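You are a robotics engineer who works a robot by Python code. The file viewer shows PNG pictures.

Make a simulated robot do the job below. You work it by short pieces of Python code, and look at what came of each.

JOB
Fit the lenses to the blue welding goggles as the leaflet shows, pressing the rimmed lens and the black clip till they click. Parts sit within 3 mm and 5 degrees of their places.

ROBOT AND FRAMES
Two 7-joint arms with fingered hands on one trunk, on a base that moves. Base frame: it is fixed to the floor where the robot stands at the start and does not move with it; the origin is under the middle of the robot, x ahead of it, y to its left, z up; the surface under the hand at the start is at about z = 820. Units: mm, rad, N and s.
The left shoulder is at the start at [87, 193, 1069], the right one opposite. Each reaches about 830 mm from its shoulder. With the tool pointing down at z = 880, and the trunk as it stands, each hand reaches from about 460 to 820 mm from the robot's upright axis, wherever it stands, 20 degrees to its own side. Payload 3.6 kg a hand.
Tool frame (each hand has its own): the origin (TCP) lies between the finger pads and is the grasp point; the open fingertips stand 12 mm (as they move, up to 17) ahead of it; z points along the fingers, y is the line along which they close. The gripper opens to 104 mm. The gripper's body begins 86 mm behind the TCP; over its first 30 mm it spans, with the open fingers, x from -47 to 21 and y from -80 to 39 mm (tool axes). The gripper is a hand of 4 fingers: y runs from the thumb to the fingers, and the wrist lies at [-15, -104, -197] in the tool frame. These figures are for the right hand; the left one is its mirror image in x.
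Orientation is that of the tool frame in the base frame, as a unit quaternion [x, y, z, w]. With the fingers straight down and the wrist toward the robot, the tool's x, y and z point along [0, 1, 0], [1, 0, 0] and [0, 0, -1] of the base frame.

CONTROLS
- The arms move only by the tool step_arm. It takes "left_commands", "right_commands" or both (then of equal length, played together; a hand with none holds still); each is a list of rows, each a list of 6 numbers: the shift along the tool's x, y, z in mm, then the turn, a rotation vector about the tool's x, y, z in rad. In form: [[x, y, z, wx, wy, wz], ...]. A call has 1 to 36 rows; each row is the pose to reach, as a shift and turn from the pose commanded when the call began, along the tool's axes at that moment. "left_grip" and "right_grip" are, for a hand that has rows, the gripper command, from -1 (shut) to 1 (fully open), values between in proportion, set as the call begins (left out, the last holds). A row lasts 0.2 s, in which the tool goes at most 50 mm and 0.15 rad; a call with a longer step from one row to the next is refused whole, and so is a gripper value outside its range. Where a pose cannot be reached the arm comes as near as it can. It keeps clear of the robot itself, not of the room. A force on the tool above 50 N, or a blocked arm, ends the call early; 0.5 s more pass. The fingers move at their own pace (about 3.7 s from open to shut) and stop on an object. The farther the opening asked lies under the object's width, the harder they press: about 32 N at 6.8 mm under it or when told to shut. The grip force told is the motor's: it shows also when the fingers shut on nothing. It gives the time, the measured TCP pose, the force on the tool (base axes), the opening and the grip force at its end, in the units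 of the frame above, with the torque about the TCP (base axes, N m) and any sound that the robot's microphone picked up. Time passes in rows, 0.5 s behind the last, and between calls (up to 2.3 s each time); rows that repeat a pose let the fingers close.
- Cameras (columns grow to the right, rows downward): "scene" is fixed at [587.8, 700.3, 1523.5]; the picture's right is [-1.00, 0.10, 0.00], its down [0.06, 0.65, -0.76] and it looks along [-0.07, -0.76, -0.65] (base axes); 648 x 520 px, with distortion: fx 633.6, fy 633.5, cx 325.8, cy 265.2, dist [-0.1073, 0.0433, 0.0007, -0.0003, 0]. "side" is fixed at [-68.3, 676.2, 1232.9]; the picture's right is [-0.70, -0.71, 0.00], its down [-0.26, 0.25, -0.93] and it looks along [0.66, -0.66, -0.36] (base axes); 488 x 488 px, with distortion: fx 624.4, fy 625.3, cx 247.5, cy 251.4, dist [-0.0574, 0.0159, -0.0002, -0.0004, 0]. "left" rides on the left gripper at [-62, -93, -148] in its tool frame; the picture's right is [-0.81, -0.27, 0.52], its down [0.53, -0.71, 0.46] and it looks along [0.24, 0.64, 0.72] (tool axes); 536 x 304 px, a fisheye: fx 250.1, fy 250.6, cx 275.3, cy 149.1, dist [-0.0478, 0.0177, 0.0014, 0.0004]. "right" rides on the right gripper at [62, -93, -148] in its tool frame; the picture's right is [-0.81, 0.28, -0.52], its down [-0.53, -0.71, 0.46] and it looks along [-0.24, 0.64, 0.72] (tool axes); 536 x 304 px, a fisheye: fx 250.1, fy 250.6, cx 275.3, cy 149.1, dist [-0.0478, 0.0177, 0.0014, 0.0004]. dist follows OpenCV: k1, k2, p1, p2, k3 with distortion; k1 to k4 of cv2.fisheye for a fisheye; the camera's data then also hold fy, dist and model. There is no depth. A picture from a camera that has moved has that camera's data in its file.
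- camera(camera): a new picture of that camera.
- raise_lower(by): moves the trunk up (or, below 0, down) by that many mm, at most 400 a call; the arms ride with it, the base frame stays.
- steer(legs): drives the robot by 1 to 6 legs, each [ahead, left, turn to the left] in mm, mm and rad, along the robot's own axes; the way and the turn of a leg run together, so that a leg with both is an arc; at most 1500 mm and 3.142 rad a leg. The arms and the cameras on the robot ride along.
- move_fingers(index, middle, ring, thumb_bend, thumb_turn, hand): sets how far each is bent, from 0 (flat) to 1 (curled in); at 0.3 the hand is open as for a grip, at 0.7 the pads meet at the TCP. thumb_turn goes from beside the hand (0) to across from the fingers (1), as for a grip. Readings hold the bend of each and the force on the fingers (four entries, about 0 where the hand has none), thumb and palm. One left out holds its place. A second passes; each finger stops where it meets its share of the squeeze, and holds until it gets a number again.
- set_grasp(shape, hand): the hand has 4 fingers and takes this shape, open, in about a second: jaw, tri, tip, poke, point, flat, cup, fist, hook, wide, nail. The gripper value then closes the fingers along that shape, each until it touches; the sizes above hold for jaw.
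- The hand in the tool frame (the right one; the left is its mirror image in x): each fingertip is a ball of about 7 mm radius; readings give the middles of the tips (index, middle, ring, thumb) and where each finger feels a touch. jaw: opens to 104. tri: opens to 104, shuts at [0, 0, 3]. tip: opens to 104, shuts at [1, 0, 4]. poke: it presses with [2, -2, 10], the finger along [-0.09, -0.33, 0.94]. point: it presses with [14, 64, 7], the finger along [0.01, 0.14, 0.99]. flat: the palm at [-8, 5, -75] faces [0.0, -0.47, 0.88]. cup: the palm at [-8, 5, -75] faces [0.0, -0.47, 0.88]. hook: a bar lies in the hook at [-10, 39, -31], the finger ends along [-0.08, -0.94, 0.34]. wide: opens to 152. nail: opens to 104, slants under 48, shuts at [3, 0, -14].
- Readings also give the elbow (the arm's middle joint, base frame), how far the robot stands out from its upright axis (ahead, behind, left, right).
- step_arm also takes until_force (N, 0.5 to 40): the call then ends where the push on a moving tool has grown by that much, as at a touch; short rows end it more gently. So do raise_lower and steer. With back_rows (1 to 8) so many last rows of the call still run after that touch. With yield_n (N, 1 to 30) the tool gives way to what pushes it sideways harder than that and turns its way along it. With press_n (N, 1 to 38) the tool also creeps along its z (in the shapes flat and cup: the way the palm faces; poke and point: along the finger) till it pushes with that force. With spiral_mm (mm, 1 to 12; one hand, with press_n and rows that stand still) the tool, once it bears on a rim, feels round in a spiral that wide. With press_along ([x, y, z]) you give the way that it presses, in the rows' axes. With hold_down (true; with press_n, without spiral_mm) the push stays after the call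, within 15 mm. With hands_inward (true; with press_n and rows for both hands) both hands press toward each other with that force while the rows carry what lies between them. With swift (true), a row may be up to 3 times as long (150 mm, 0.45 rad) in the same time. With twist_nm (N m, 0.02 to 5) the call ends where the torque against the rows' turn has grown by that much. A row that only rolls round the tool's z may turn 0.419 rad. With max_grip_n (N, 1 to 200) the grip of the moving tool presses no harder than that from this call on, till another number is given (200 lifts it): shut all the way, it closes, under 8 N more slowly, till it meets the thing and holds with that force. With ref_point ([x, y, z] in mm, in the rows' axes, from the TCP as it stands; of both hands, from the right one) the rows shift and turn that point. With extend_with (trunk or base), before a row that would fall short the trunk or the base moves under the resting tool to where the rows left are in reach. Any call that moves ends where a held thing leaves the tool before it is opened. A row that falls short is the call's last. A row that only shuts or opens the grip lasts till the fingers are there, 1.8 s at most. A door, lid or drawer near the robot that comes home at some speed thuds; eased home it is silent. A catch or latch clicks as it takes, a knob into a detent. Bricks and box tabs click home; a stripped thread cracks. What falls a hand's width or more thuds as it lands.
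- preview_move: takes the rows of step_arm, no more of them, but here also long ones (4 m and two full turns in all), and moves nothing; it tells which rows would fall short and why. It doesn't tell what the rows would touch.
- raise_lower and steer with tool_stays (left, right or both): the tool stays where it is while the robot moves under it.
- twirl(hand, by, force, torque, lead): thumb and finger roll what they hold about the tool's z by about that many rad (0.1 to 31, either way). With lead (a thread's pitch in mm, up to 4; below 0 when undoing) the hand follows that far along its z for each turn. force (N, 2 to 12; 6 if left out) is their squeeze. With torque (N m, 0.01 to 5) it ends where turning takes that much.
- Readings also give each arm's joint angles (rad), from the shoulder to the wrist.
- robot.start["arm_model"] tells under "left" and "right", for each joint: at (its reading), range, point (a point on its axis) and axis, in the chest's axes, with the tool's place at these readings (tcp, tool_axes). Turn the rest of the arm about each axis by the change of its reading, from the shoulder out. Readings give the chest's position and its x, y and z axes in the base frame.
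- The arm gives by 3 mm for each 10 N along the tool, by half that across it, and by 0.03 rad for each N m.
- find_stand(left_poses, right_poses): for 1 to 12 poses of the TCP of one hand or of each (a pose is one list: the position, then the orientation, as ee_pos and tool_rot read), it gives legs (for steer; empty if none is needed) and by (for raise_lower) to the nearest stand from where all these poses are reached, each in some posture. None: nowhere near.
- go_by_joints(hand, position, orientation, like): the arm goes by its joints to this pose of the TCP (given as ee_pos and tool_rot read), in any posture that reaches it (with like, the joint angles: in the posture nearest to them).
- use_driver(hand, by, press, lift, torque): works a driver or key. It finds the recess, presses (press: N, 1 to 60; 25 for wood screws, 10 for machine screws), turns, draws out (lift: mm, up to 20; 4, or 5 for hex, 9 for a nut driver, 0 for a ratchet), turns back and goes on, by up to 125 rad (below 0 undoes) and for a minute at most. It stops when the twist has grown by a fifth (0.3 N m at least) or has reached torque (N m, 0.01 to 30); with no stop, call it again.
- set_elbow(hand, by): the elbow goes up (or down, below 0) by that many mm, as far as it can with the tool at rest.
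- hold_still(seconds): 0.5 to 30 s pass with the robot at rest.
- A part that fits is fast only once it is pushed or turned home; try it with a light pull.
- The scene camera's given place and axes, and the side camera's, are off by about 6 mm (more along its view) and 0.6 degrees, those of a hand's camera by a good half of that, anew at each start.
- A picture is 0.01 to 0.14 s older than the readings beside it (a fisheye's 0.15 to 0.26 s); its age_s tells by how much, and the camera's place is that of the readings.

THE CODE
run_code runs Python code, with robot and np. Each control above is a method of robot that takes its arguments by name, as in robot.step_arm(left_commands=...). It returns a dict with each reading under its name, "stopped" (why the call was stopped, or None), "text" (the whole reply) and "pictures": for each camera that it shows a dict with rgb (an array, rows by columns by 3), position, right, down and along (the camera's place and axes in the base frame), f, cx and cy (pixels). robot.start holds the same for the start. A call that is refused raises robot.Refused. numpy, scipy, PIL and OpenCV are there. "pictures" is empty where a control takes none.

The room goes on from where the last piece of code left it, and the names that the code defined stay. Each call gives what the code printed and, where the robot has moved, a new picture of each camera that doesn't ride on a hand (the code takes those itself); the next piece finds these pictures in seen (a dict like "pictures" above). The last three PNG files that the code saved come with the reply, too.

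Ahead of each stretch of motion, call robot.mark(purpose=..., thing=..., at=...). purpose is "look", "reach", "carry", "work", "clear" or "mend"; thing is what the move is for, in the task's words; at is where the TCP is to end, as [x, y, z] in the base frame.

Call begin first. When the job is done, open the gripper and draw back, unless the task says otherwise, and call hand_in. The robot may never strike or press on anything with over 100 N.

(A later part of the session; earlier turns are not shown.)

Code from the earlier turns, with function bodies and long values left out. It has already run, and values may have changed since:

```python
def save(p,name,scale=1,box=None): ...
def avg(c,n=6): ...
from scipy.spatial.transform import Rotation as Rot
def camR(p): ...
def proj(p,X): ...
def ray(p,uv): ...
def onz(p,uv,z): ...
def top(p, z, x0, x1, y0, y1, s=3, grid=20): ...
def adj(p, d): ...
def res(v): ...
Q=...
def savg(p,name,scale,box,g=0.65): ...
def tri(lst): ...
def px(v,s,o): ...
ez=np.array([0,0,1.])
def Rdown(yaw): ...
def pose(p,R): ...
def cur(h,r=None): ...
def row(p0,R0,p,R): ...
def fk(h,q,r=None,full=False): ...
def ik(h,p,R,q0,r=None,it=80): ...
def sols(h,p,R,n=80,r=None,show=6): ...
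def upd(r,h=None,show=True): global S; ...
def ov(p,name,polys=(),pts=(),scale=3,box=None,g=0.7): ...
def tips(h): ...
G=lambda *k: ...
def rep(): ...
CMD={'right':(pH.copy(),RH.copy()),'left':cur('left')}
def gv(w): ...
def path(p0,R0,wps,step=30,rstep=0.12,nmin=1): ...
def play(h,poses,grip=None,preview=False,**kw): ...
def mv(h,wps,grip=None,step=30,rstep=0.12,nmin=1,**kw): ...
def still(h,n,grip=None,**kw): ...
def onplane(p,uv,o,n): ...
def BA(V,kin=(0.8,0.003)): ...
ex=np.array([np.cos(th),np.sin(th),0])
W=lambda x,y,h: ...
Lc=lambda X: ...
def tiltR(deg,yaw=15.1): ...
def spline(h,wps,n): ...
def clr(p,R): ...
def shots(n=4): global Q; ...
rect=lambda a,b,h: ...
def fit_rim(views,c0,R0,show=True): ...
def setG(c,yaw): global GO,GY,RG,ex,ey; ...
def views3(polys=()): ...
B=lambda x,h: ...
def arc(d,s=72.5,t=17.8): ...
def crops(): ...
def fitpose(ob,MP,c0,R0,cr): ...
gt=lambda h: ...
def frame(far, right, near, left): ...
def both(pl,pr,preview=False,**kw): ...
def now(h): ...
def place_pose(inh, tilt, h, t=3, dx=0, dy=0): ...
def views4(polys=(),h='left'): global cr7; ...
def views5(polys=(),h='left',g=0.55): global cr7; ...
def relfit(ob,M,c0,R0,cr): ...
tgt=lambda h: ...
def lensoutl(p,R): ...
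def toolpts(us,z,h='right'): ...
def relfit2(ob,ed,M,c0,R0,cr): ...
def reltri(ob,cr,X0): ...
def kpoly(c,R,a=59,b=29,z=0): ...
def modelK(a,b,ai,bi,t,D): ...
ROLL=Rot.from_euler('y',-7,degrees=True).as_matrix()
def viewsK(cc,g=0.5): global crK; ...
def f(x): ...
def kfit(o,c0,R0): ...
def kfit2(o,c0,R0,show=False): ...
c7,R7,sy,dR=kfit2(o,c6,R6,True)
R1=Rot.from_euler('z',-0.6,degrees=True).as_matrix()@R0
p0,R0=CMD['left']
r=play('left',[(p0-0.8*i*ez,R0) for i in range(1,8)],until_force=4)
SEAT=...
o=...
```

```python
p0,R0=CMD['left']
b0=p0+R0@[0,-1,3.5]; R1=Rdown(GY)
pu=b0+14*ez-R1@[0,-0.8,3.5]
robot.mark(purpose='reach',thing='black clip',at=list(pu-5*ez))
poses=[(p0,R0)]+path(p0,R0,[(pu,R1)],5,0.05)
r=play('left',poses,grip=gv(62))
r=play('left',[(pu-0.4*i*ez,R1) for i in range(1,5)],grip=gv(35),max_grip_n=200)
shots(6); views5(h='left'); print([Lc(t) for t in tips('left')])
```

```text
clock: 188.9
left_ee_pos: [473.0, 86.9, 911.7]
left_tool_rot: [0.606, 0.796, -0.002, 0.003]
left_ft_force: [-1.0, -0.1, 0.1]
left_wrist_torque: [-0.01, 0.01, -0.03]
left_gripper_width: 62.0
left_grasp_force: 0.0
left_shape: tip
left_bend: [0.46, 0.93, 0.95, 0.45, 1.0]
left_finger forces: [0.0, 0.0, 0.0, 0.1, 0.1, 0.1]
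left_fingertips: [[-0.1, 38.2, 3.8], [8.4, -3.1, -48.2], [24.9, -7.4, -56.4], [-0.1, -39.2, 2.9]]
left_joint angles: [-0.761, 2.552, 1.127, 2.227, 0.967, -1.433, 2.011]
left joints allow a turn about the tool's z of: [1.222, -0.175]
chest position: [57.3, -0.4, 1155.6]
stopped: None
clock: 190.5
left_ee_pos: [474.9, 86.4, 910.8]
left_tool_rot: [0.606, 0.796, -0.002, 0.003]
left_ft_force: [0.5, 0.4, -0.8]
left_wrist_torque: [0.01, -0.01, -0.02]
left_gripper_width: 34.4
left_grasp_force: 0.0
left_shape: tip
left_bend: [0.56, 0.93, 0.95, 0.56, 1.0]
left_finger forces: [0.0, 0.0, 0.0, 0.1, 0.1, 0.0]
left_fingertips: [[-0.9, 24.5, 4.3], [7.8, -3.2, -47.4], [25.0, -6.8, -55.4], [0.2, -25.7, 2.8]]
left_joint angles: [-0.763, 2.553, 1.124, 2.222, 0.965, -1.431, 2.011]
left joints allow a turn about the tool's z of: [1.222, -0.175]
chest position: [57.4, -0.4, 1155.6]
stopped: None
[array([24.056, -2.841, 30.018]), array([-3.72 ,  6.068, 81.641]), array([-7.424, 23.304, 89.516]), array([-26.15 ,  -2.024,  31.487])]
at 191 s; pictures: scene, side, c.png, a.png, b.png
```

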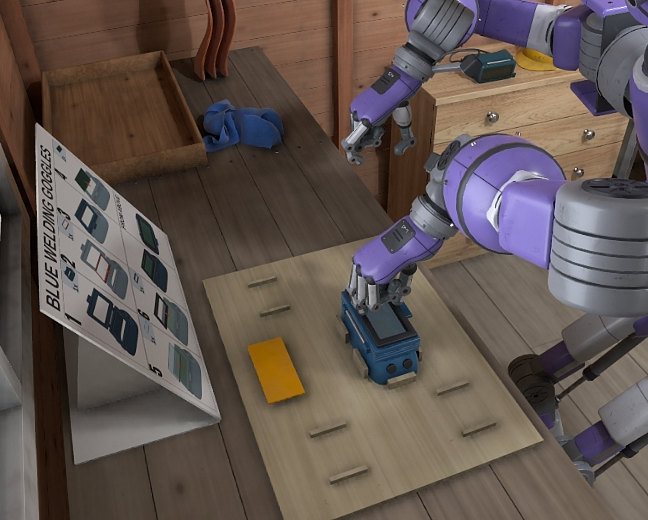

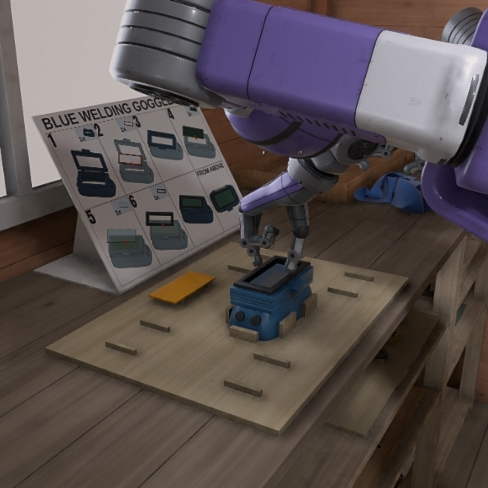

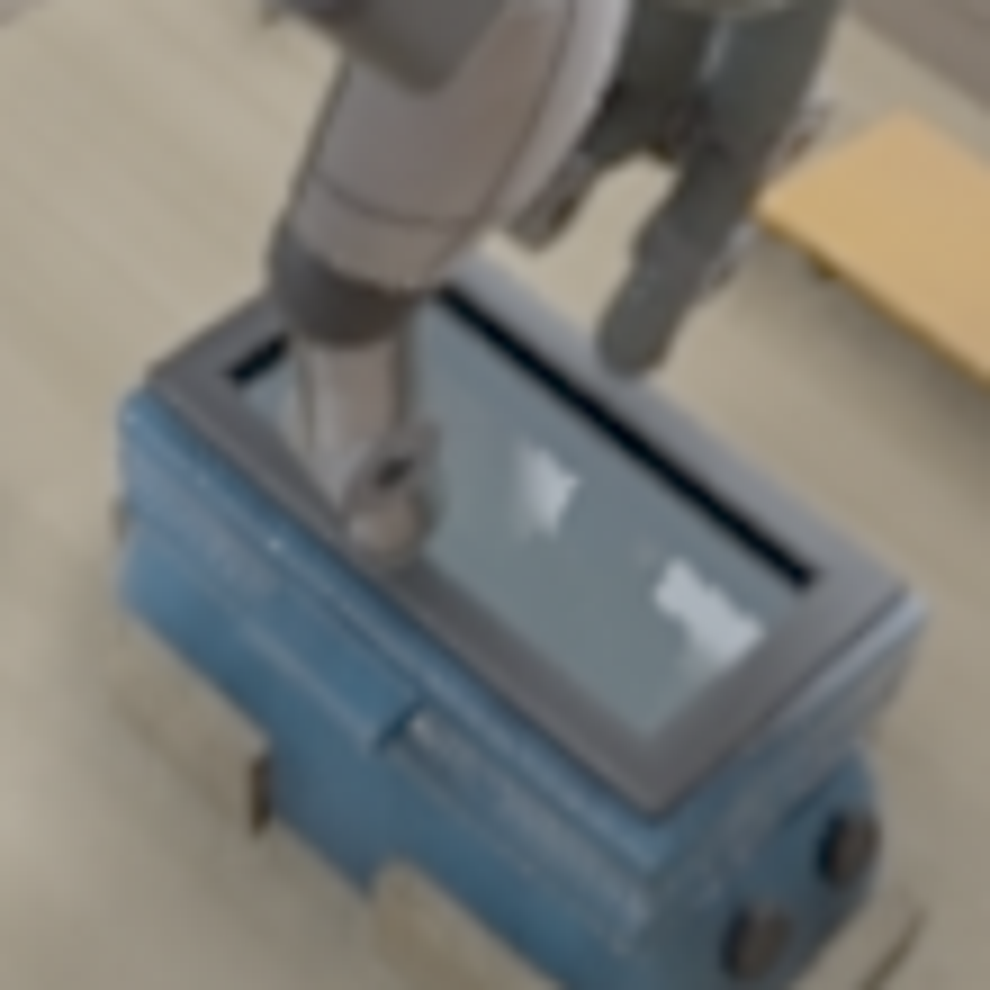

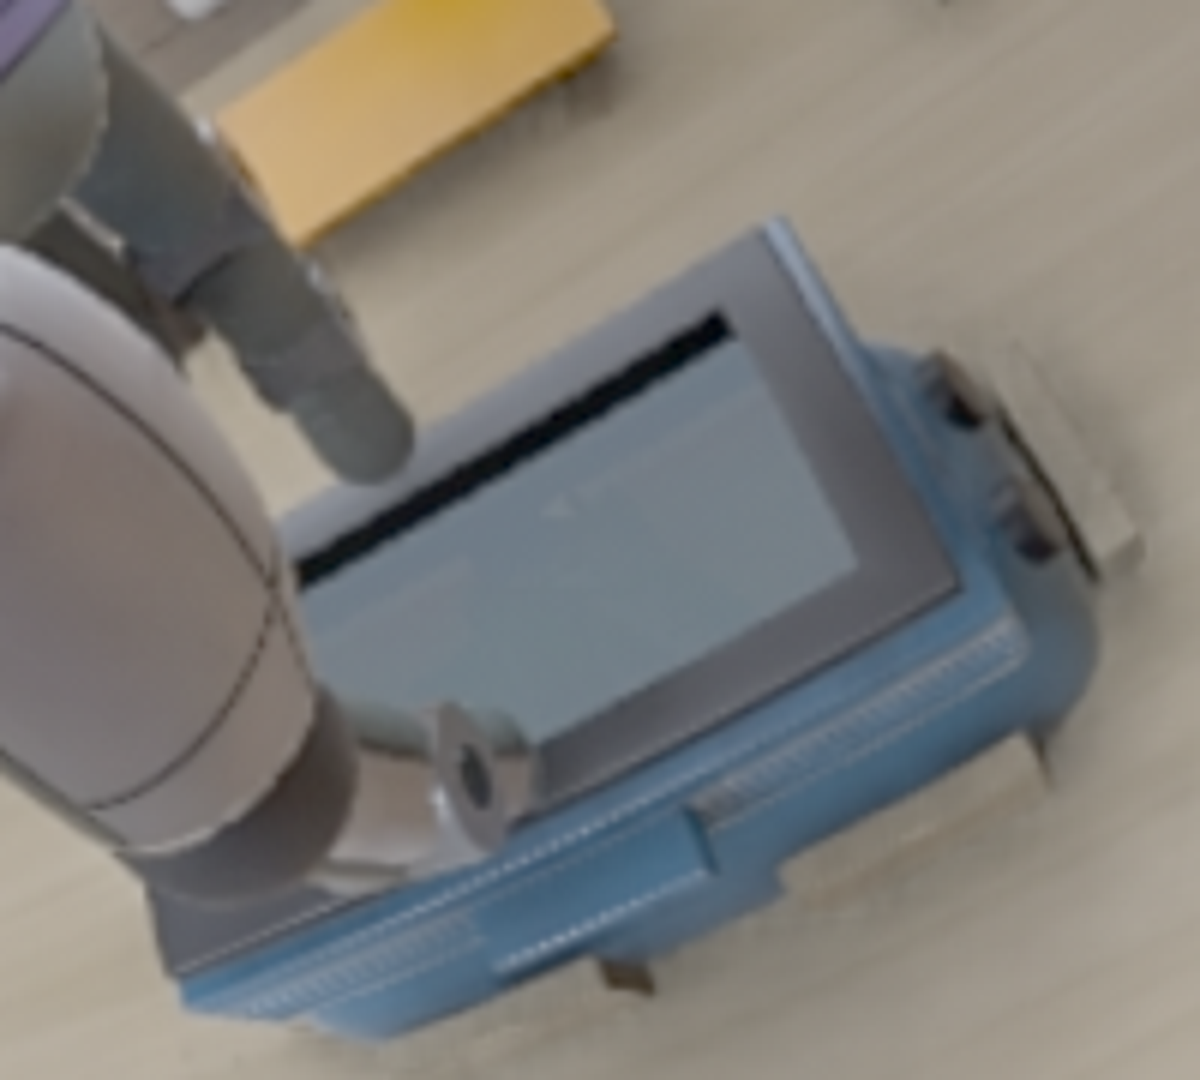

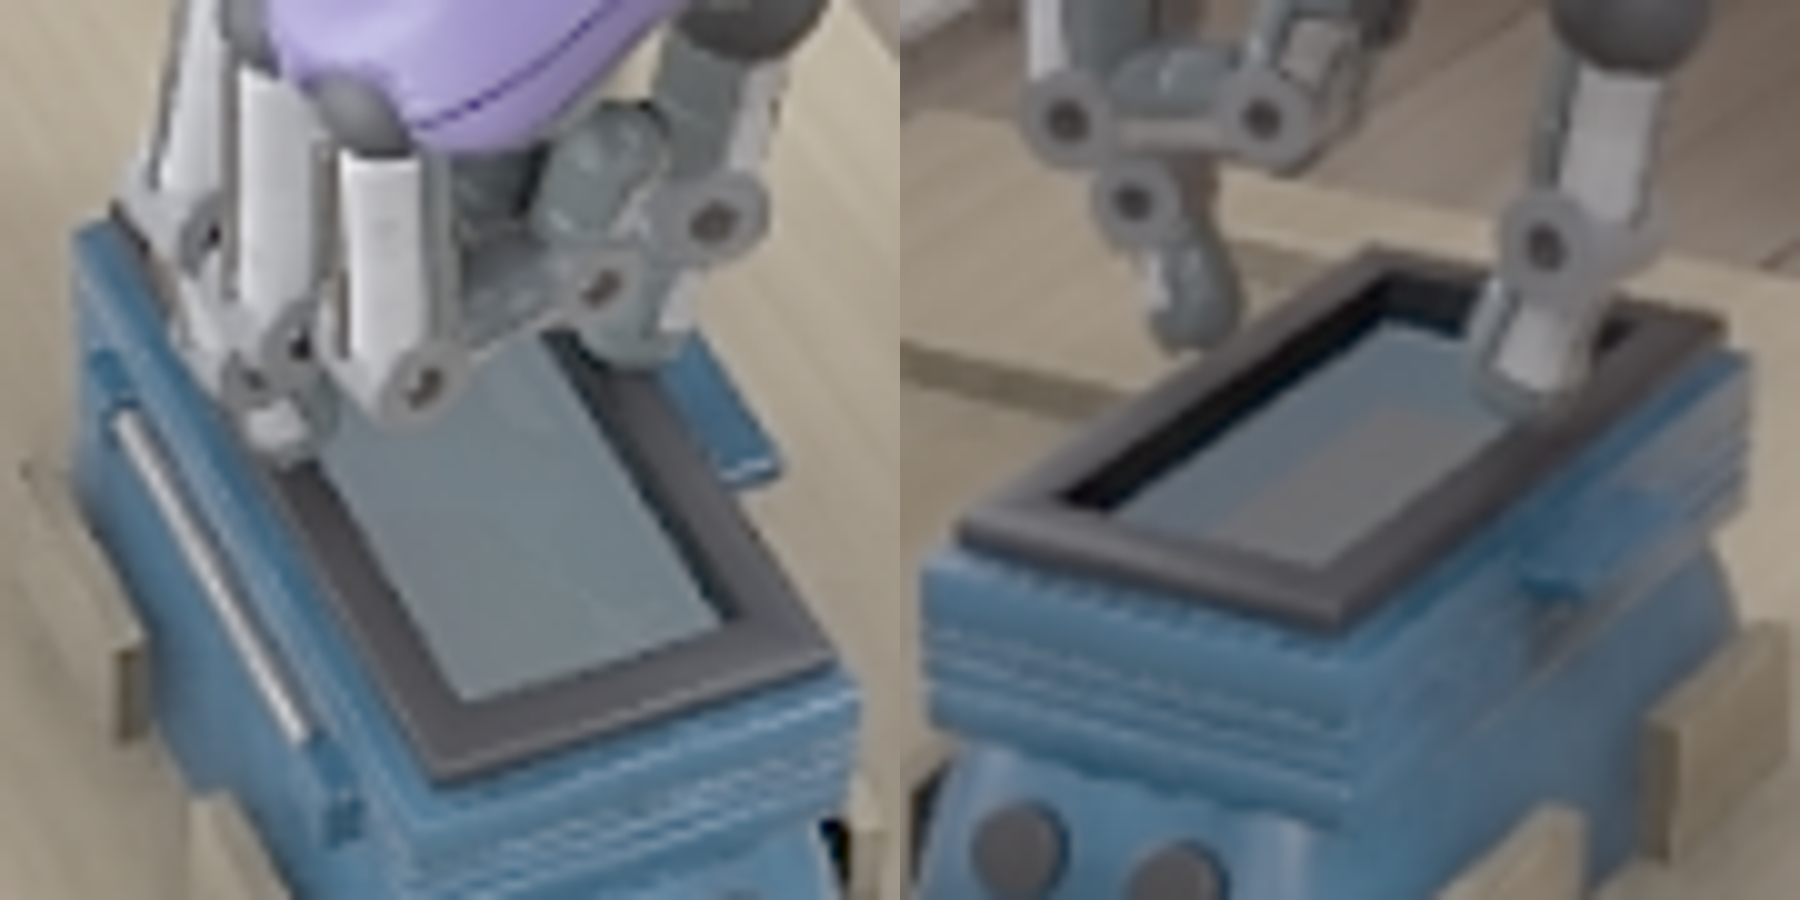

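```python
ob={'left':{'oFR':(783,210),'oNR':(1008,612),'oNL':(183,1010),'I':(370,443),'K2':(759,228),'K3':(965,585),'K4':(168,973)},
'right':{**SEAT['right'],'I':(632,343),'T':(392,535),'K2':(910,587),'K3':(654,817),'K4':(137,385)},
'side':{**SEAT['side'],'I':(1197,305),'T':(1525,365),'K2':(1373,241),'K4':(1341,613),'K3':(1732,315)},
'scene':{**SEAT['scene'],'I':(288,420),'T':(628,325),'K4':(838,651),'K2':(105,205)}}
print(reltri(ob,cr7,[0,0,25]))
p0,R0=CMD['left']; play('left',path(p0,R0,[(p0-18*ez,R0)],2),preview=True)
```

```text
rms 0.5340750573440242
{'I': array([24.97,  0.24, 28.88]), 'K2': array([ 28.56, -58.45,  18.53]), 'K3': array([-30.21, -58.31,  19.01]), 'K4': array([-28.98,  58.19,  18.37]), 'T': array([-26.33,  -0.81,  28.78])}
every row is in reach
left fingertips at the last pose, as now bent (base frame): [[499.0, 93.0, 889.0], [470.0, 94.0, 940.0], [461.0, 110.0, 948.0], [450.0, 80.0, 890.0]]
at 191 s; pictures: scene, side
```

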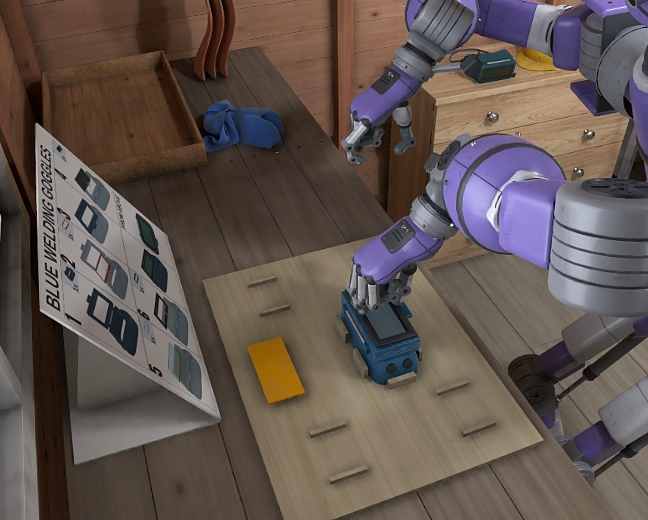

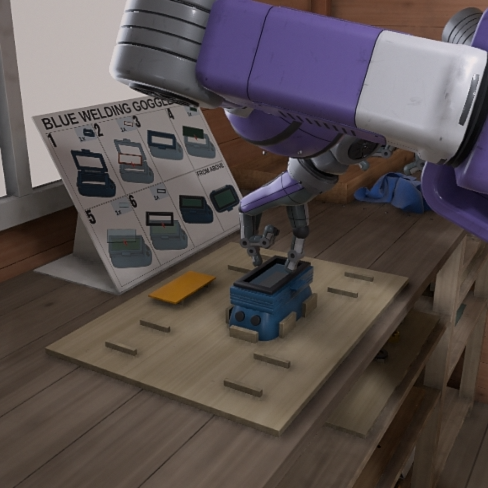

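```python
p0,R0=CMD['left']
robot.mark(purpose='work',thing='black clip',at=list(p0-7*ez))
r=play('left',[(p0-1.2*i*ez,R0) for i in range(1,15)],until_force=20)
print([l for l in r['text'].splitlines() if 'heard' in l])
shots(6); views5(h='left'); print([Lc(t) for t in tips('left')])
```

```text
clock: 193.8
left_ee_pos: [475.7, 88.6, 899.1]
left_tool_rot: [0.605, 0.796, -0.003, 0.004]
left_ft_force: [-2.5, 2.7, 12.0]
left_wrist_torque: [-0.08, 0.18, 0.03]
left_gripper_width: 27.6
left_grasp_force: 0.0
left_shape: tip
left_bend: [0.67, 0.93, 0.95, 0.6, 1.0]
left_finger forces: [18.0, 0.1, 0.0, 0.0, 18.8, 0.0]
left_fingertips: [[-1.1, 12.9, 2.2], [7.8, -3.2, -47.4], [25.0, -6.8, -55.4], [-1.4, -15.3, 0.8]]
left_touch: [[-4.2, 20.1, 4.1], -, -, [-3.7, -21.9, 4.8]]
left_joint angles: [-0.787, 2.559, 1.105, 2.21, 0.932, -1.417, 2.025]
left joints allow a turn about the tool's z of: [1.222, -0.175]
chest position: [56.4, -0.0, 1154.7]
heard: snap
stopped: None
['heard: snap']
[array([13.803, -1.164, 20.412]), array([-2.37 ,  8.112, 69.919]), array([-6.099, 25.364, 77.747]), array([-14.394,  -1.66 ,  21.813])]
at 194 s; pictures: scene, side, c.png, a.png, b.png
```

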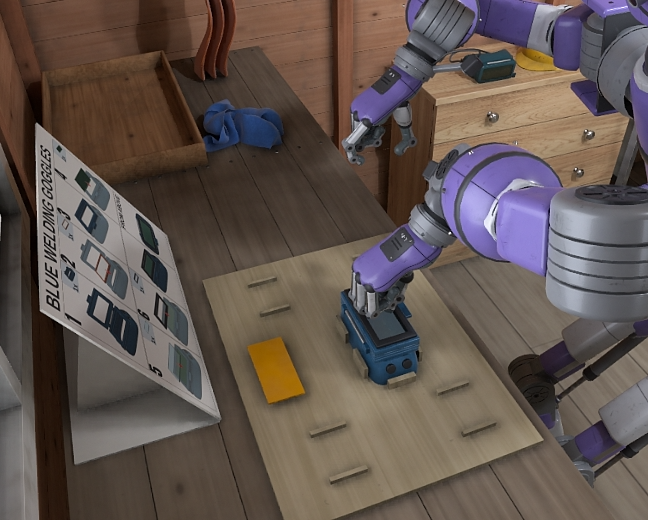

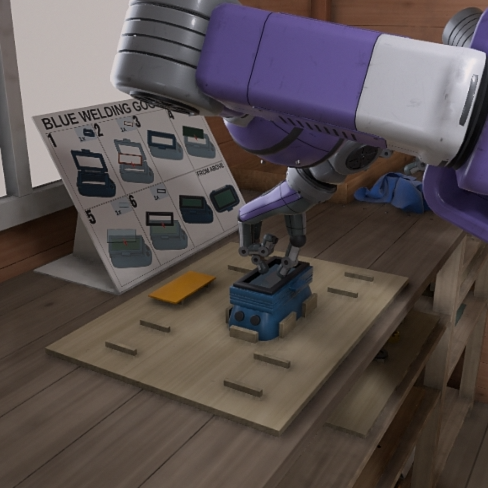

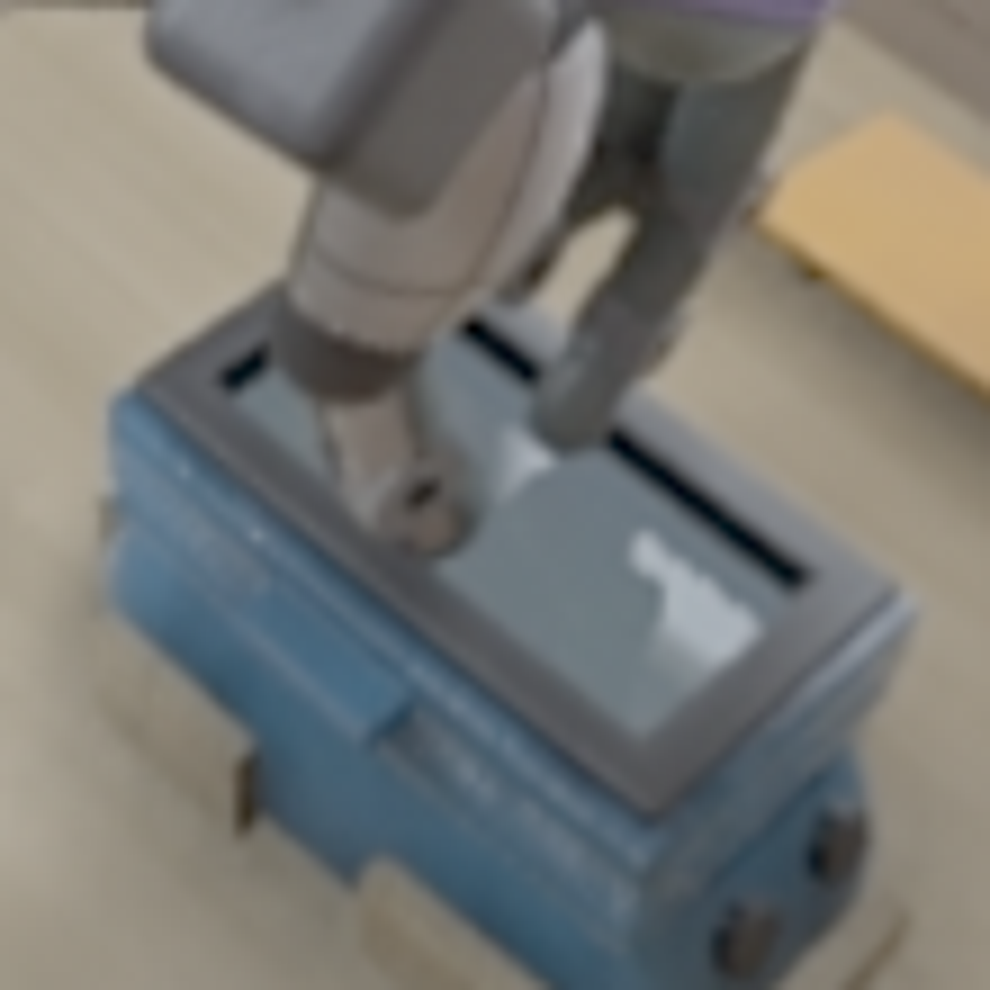

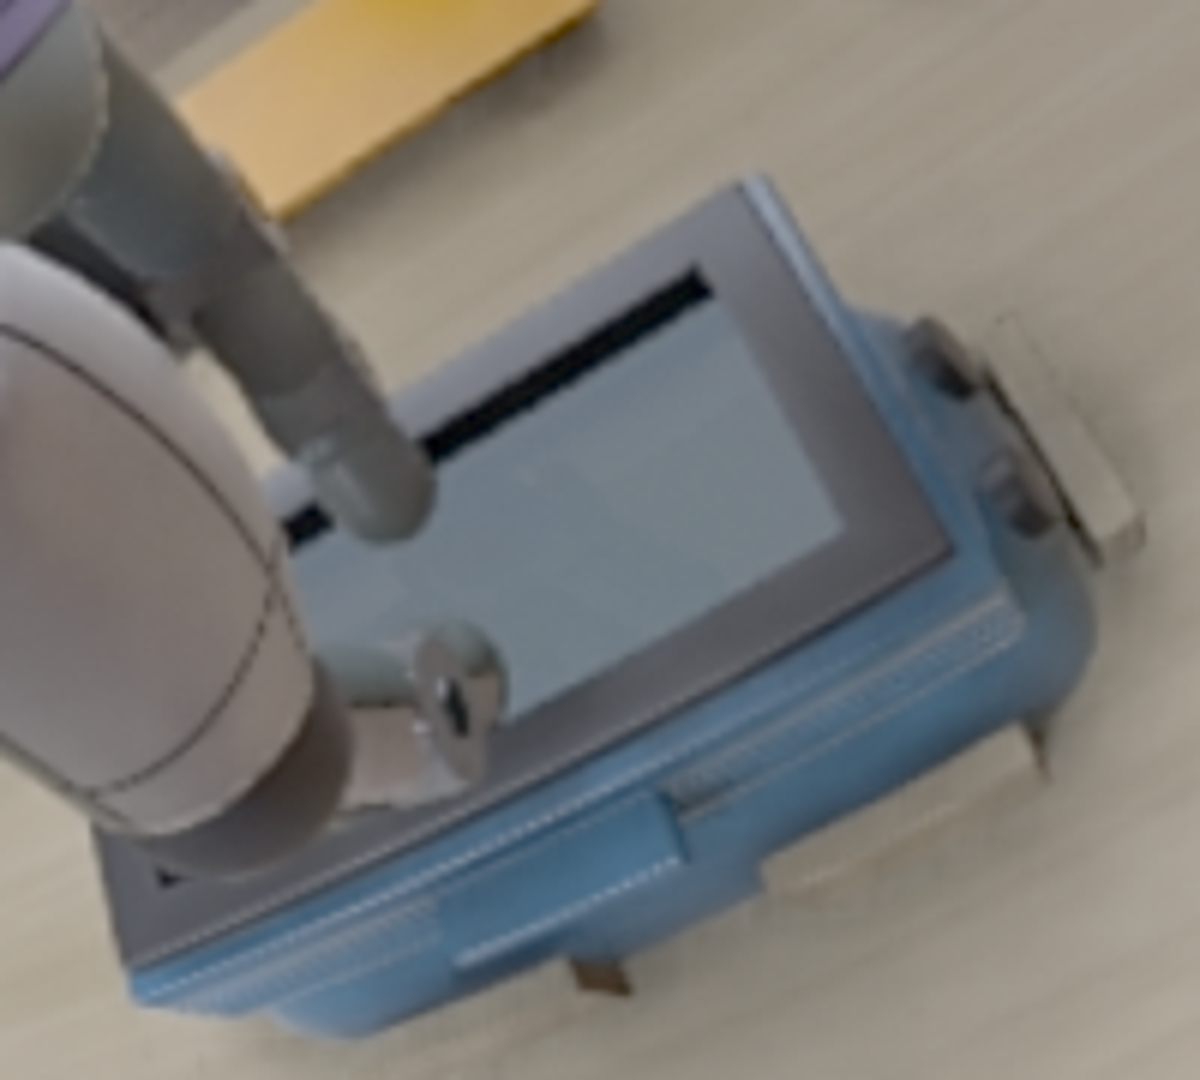

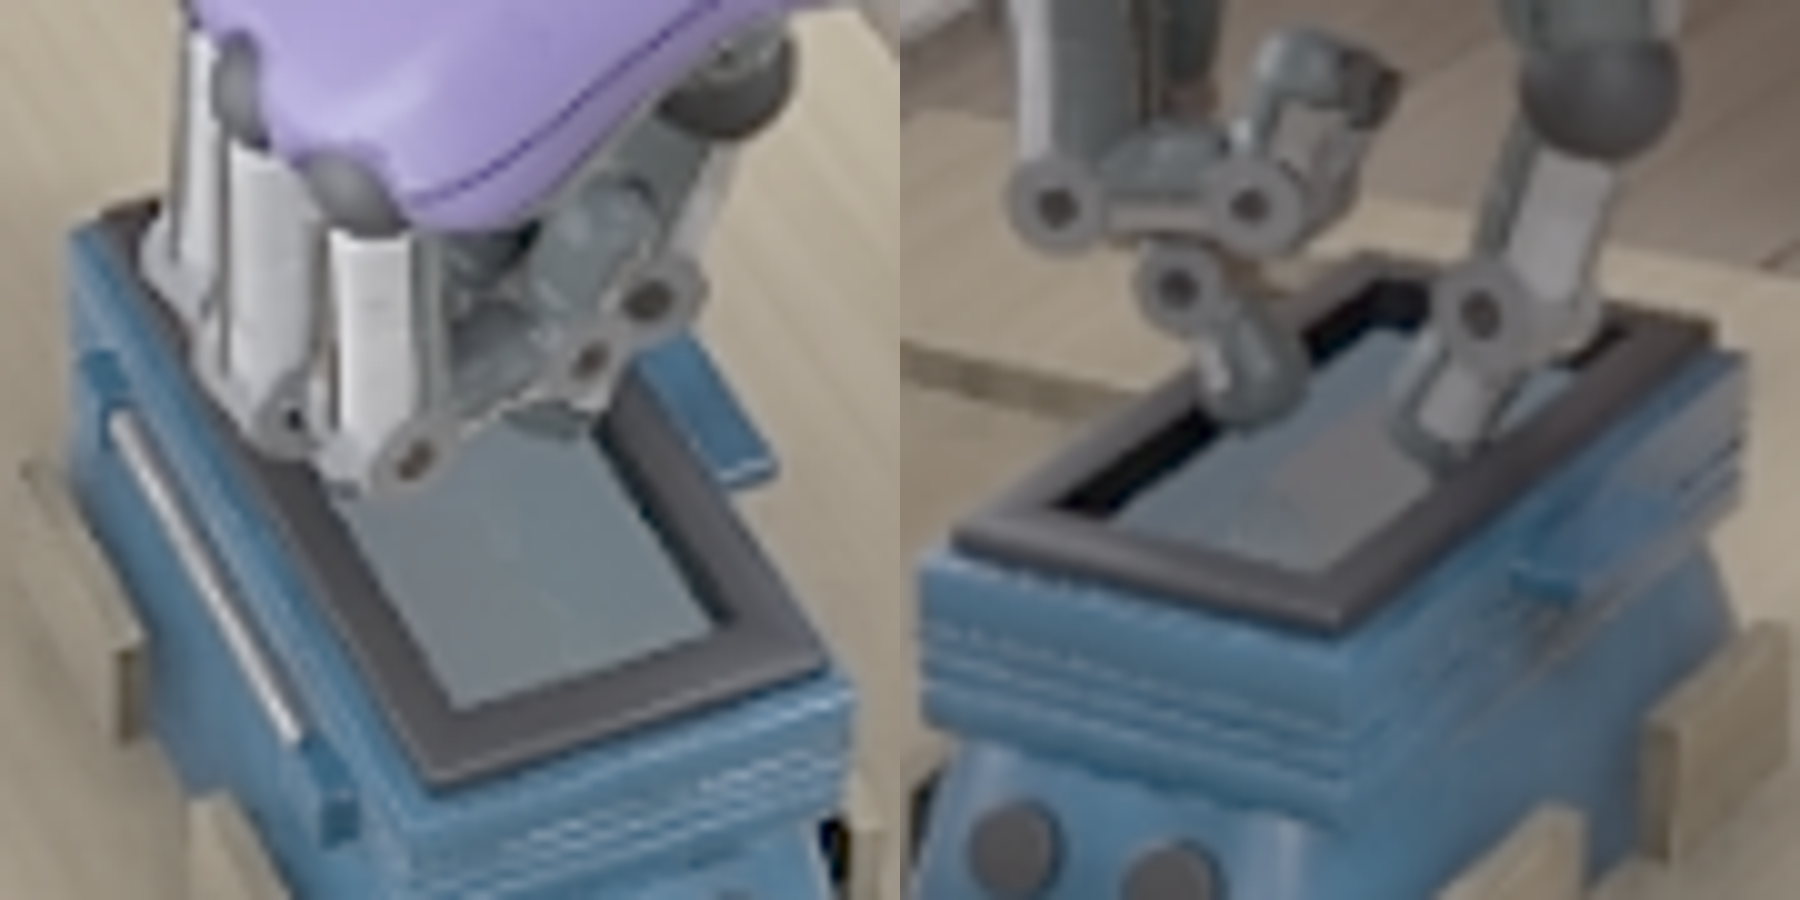

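```python
p0,R0=CMD['left']
R1=Rdown(GY)@ROLL
robot.mark(purpose='clear',thing='black clip',at=list(p0+24*ez))
poses=[(p0+3*ez,R0),(p0+7*ez,R0),(p0+12*ez,R0),(p0+18*ez,R0),(p0+24*ez,R0)]
r=play('left',poses,grip=gv(22))
print([l for l in r['text'].splitlines() if 'heard' in l])
shots(8); views5(h='left'); print([Lc(t) for t in tips('left')])
```

```text
clock: 195.1
left_ee_pos: [474.2, 87.3, 908.0]
left_tool_rot: [0.607, 0.795, -0.001, 0.003]
left_ft_force: [-0.1, -0.1, 0.5]
left_wrist_torque: [-0.01, 0.02, 0.01]
left_gripper_width: 17.7
left_grasp_force: 0.0
left_shape: tip
left_bend: [0.62, 0.93, 0.95, 0.62, 1.0]
left_finger forces: [0.1, 0.1, 0.0, 0.0, 0.0, 0.0]
left_fingertips: [[0.3, 16.9, 3.3], [9.8, -4.0, -48.6], [25.6, -7.0, -55.5], [-0.2, -17.2, 2.8]]
left_joint angles: [-0.763, 2.552, 1.114, 2.222, 0.96, -1.422, 2.012]
left joints allow a turn about the tool's z of: [1.222, -0.175]
chest position: [57.3, 0.2, 1155.0]
stopped in row 4 (left hand): the held thing left the tool; the commanded pose is now the measured one
stopped: stopped in row 4 (left hand): the held thing left the tool; the commanded pose is now the measured one
[]
[array([16.014, -0.67 , 28.233]), array([-5.022,  9.076, 80.032]), array([-8.085, 24.907, 86.831]), array([-18.085,  -1.272,  28.666])]
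at 195 s; pictures: scene, side, c.png, a.png, b.png
```

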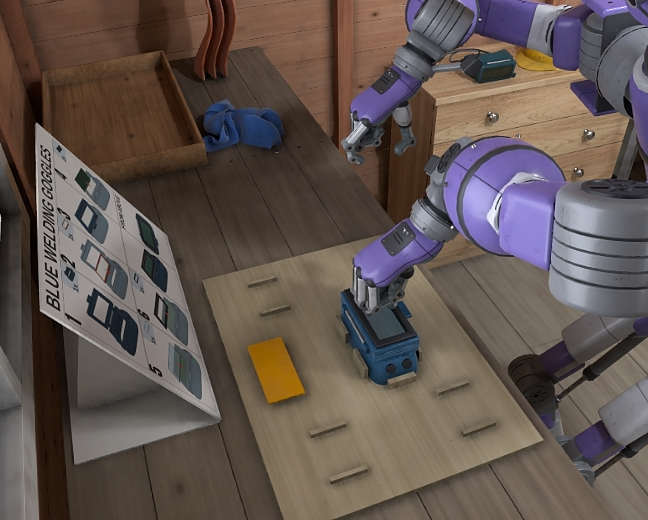

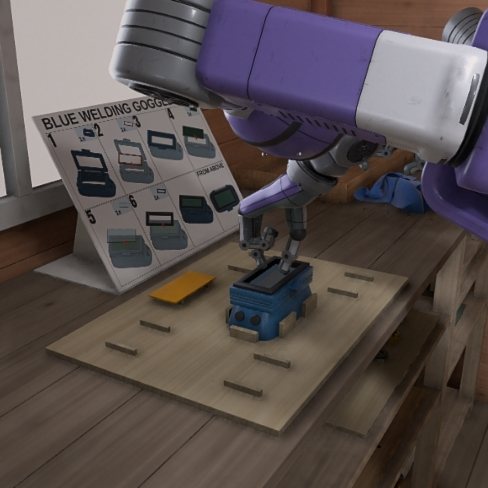

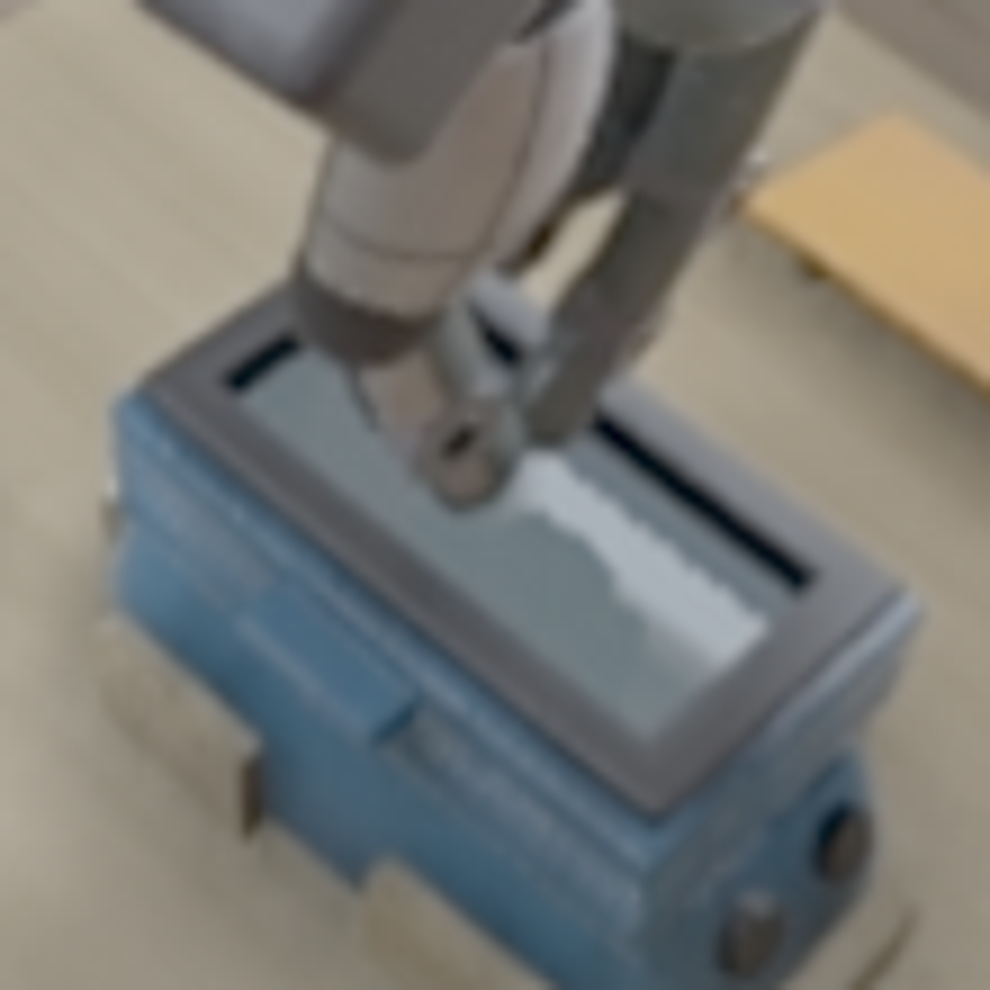

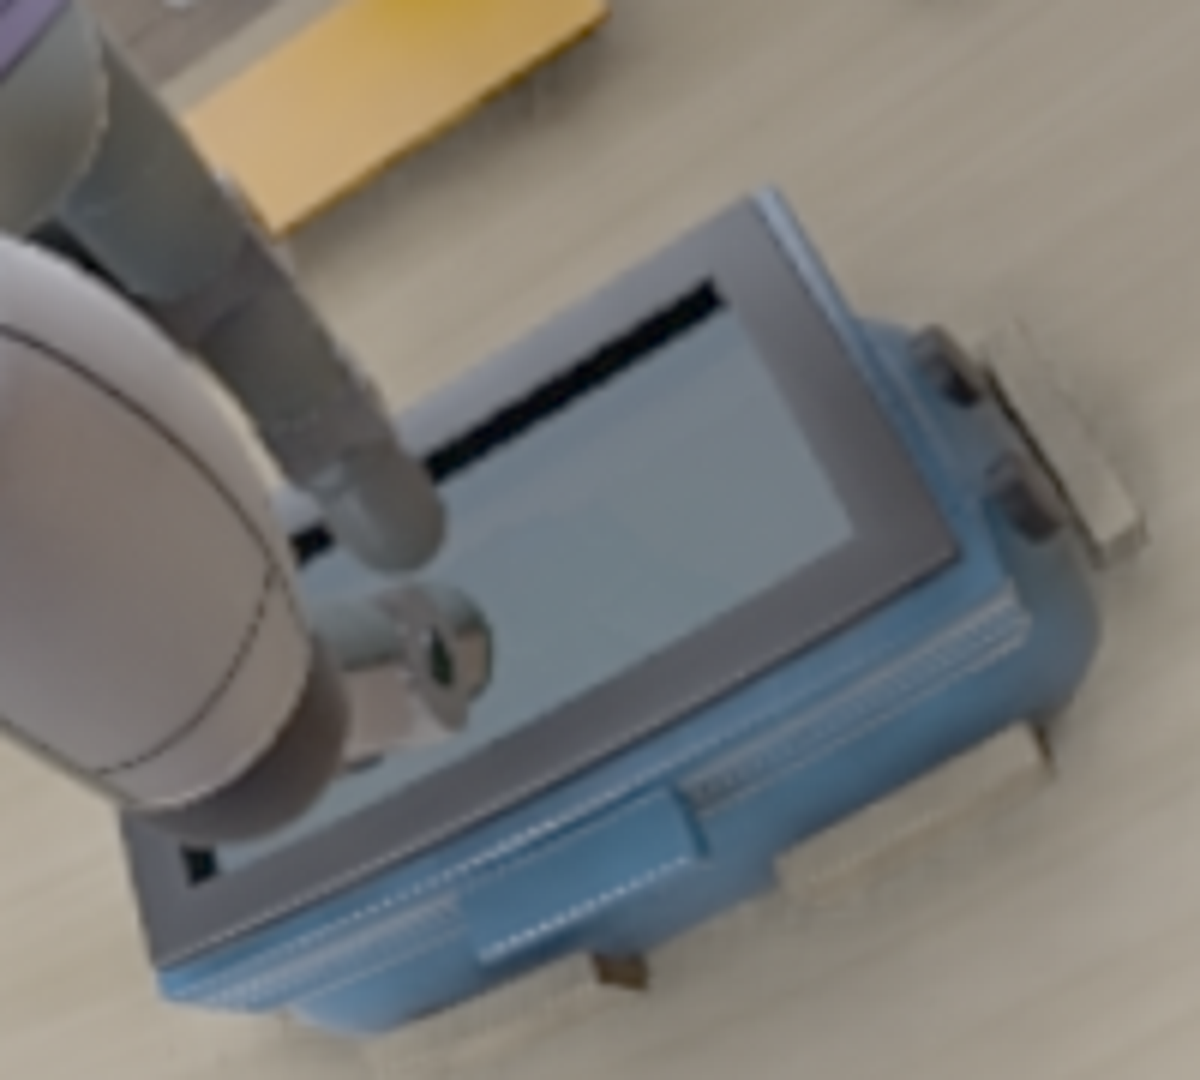

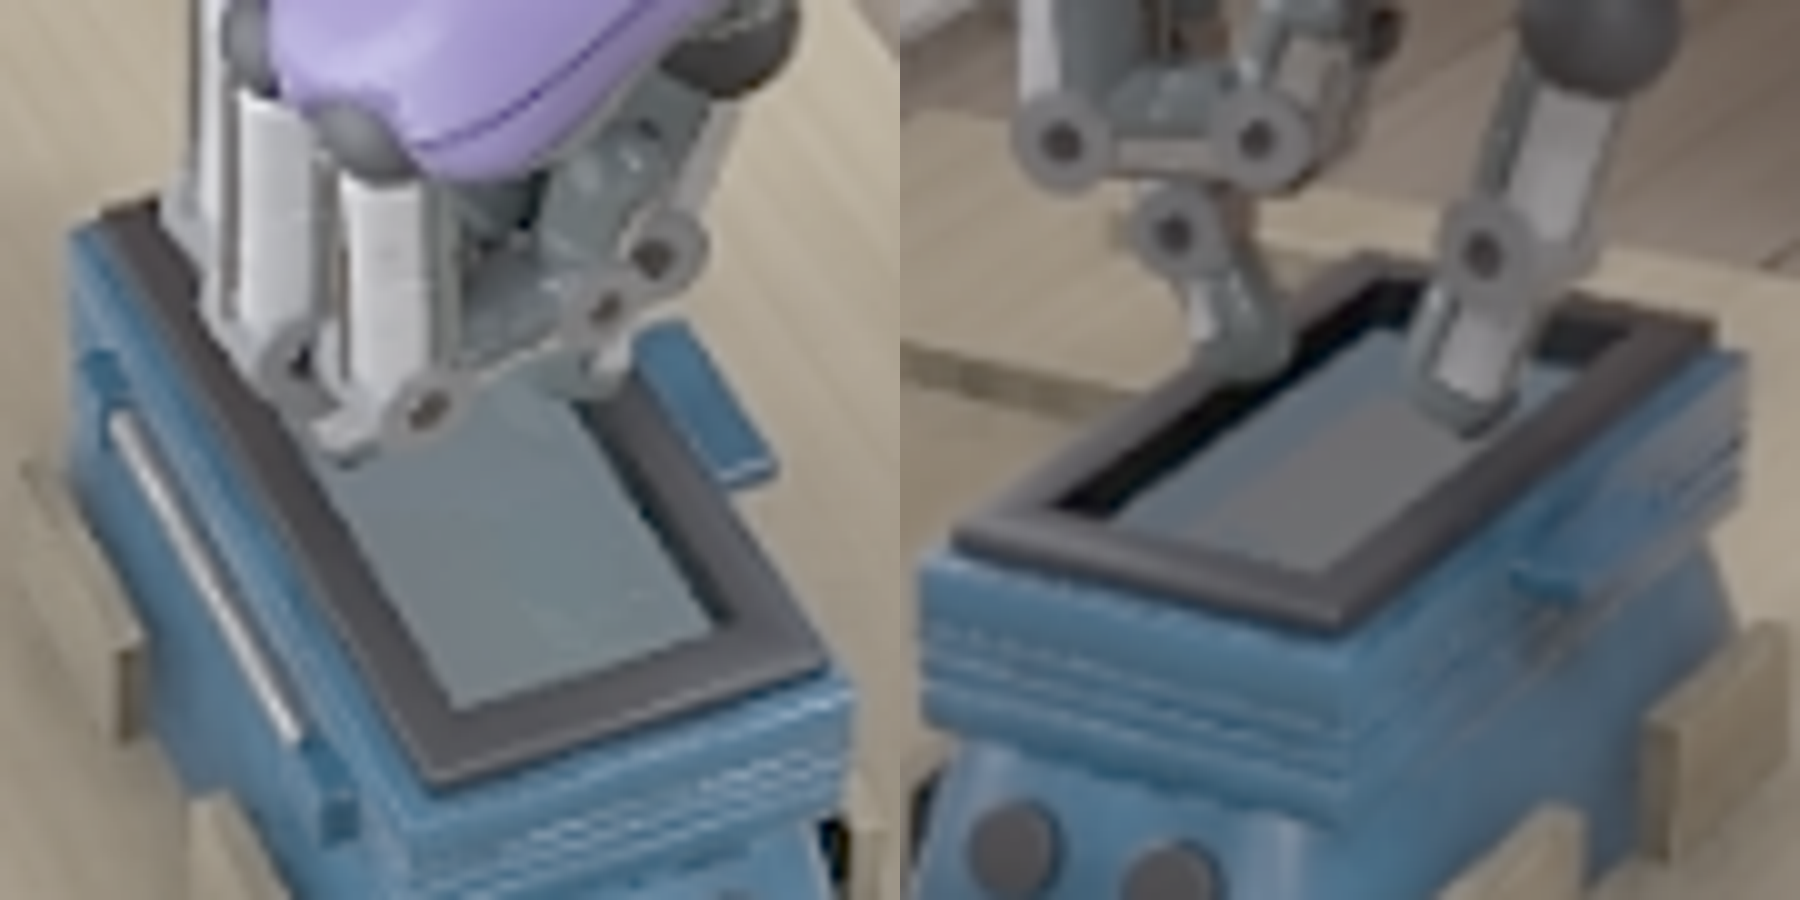

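```python
shots(16)
crZ={}
for c,f in [('side','a.png'),('scene','b.png')]:
    u=proj(Q[c],W(0,0,12)).round().astype(int); w=46; hh=30 if c=='side' else 42; s_=18 if c=='side' else 15
    ov(Q[c],f,[],[],s_,(u[0]-w,u[1]-hh,u[0]+w,u[1]+hh),0.45); crZ[c]=(s_,(u[0]-w,u[1]-hh))
u=proj(Q['side'],np.array([640,60,900.])).round()
ov(Q['side'],'c.png',[],[],10,(100,170,250,275),0.7)
```

```text
at 195 s; pictures: a.png, b.png, c.png
```

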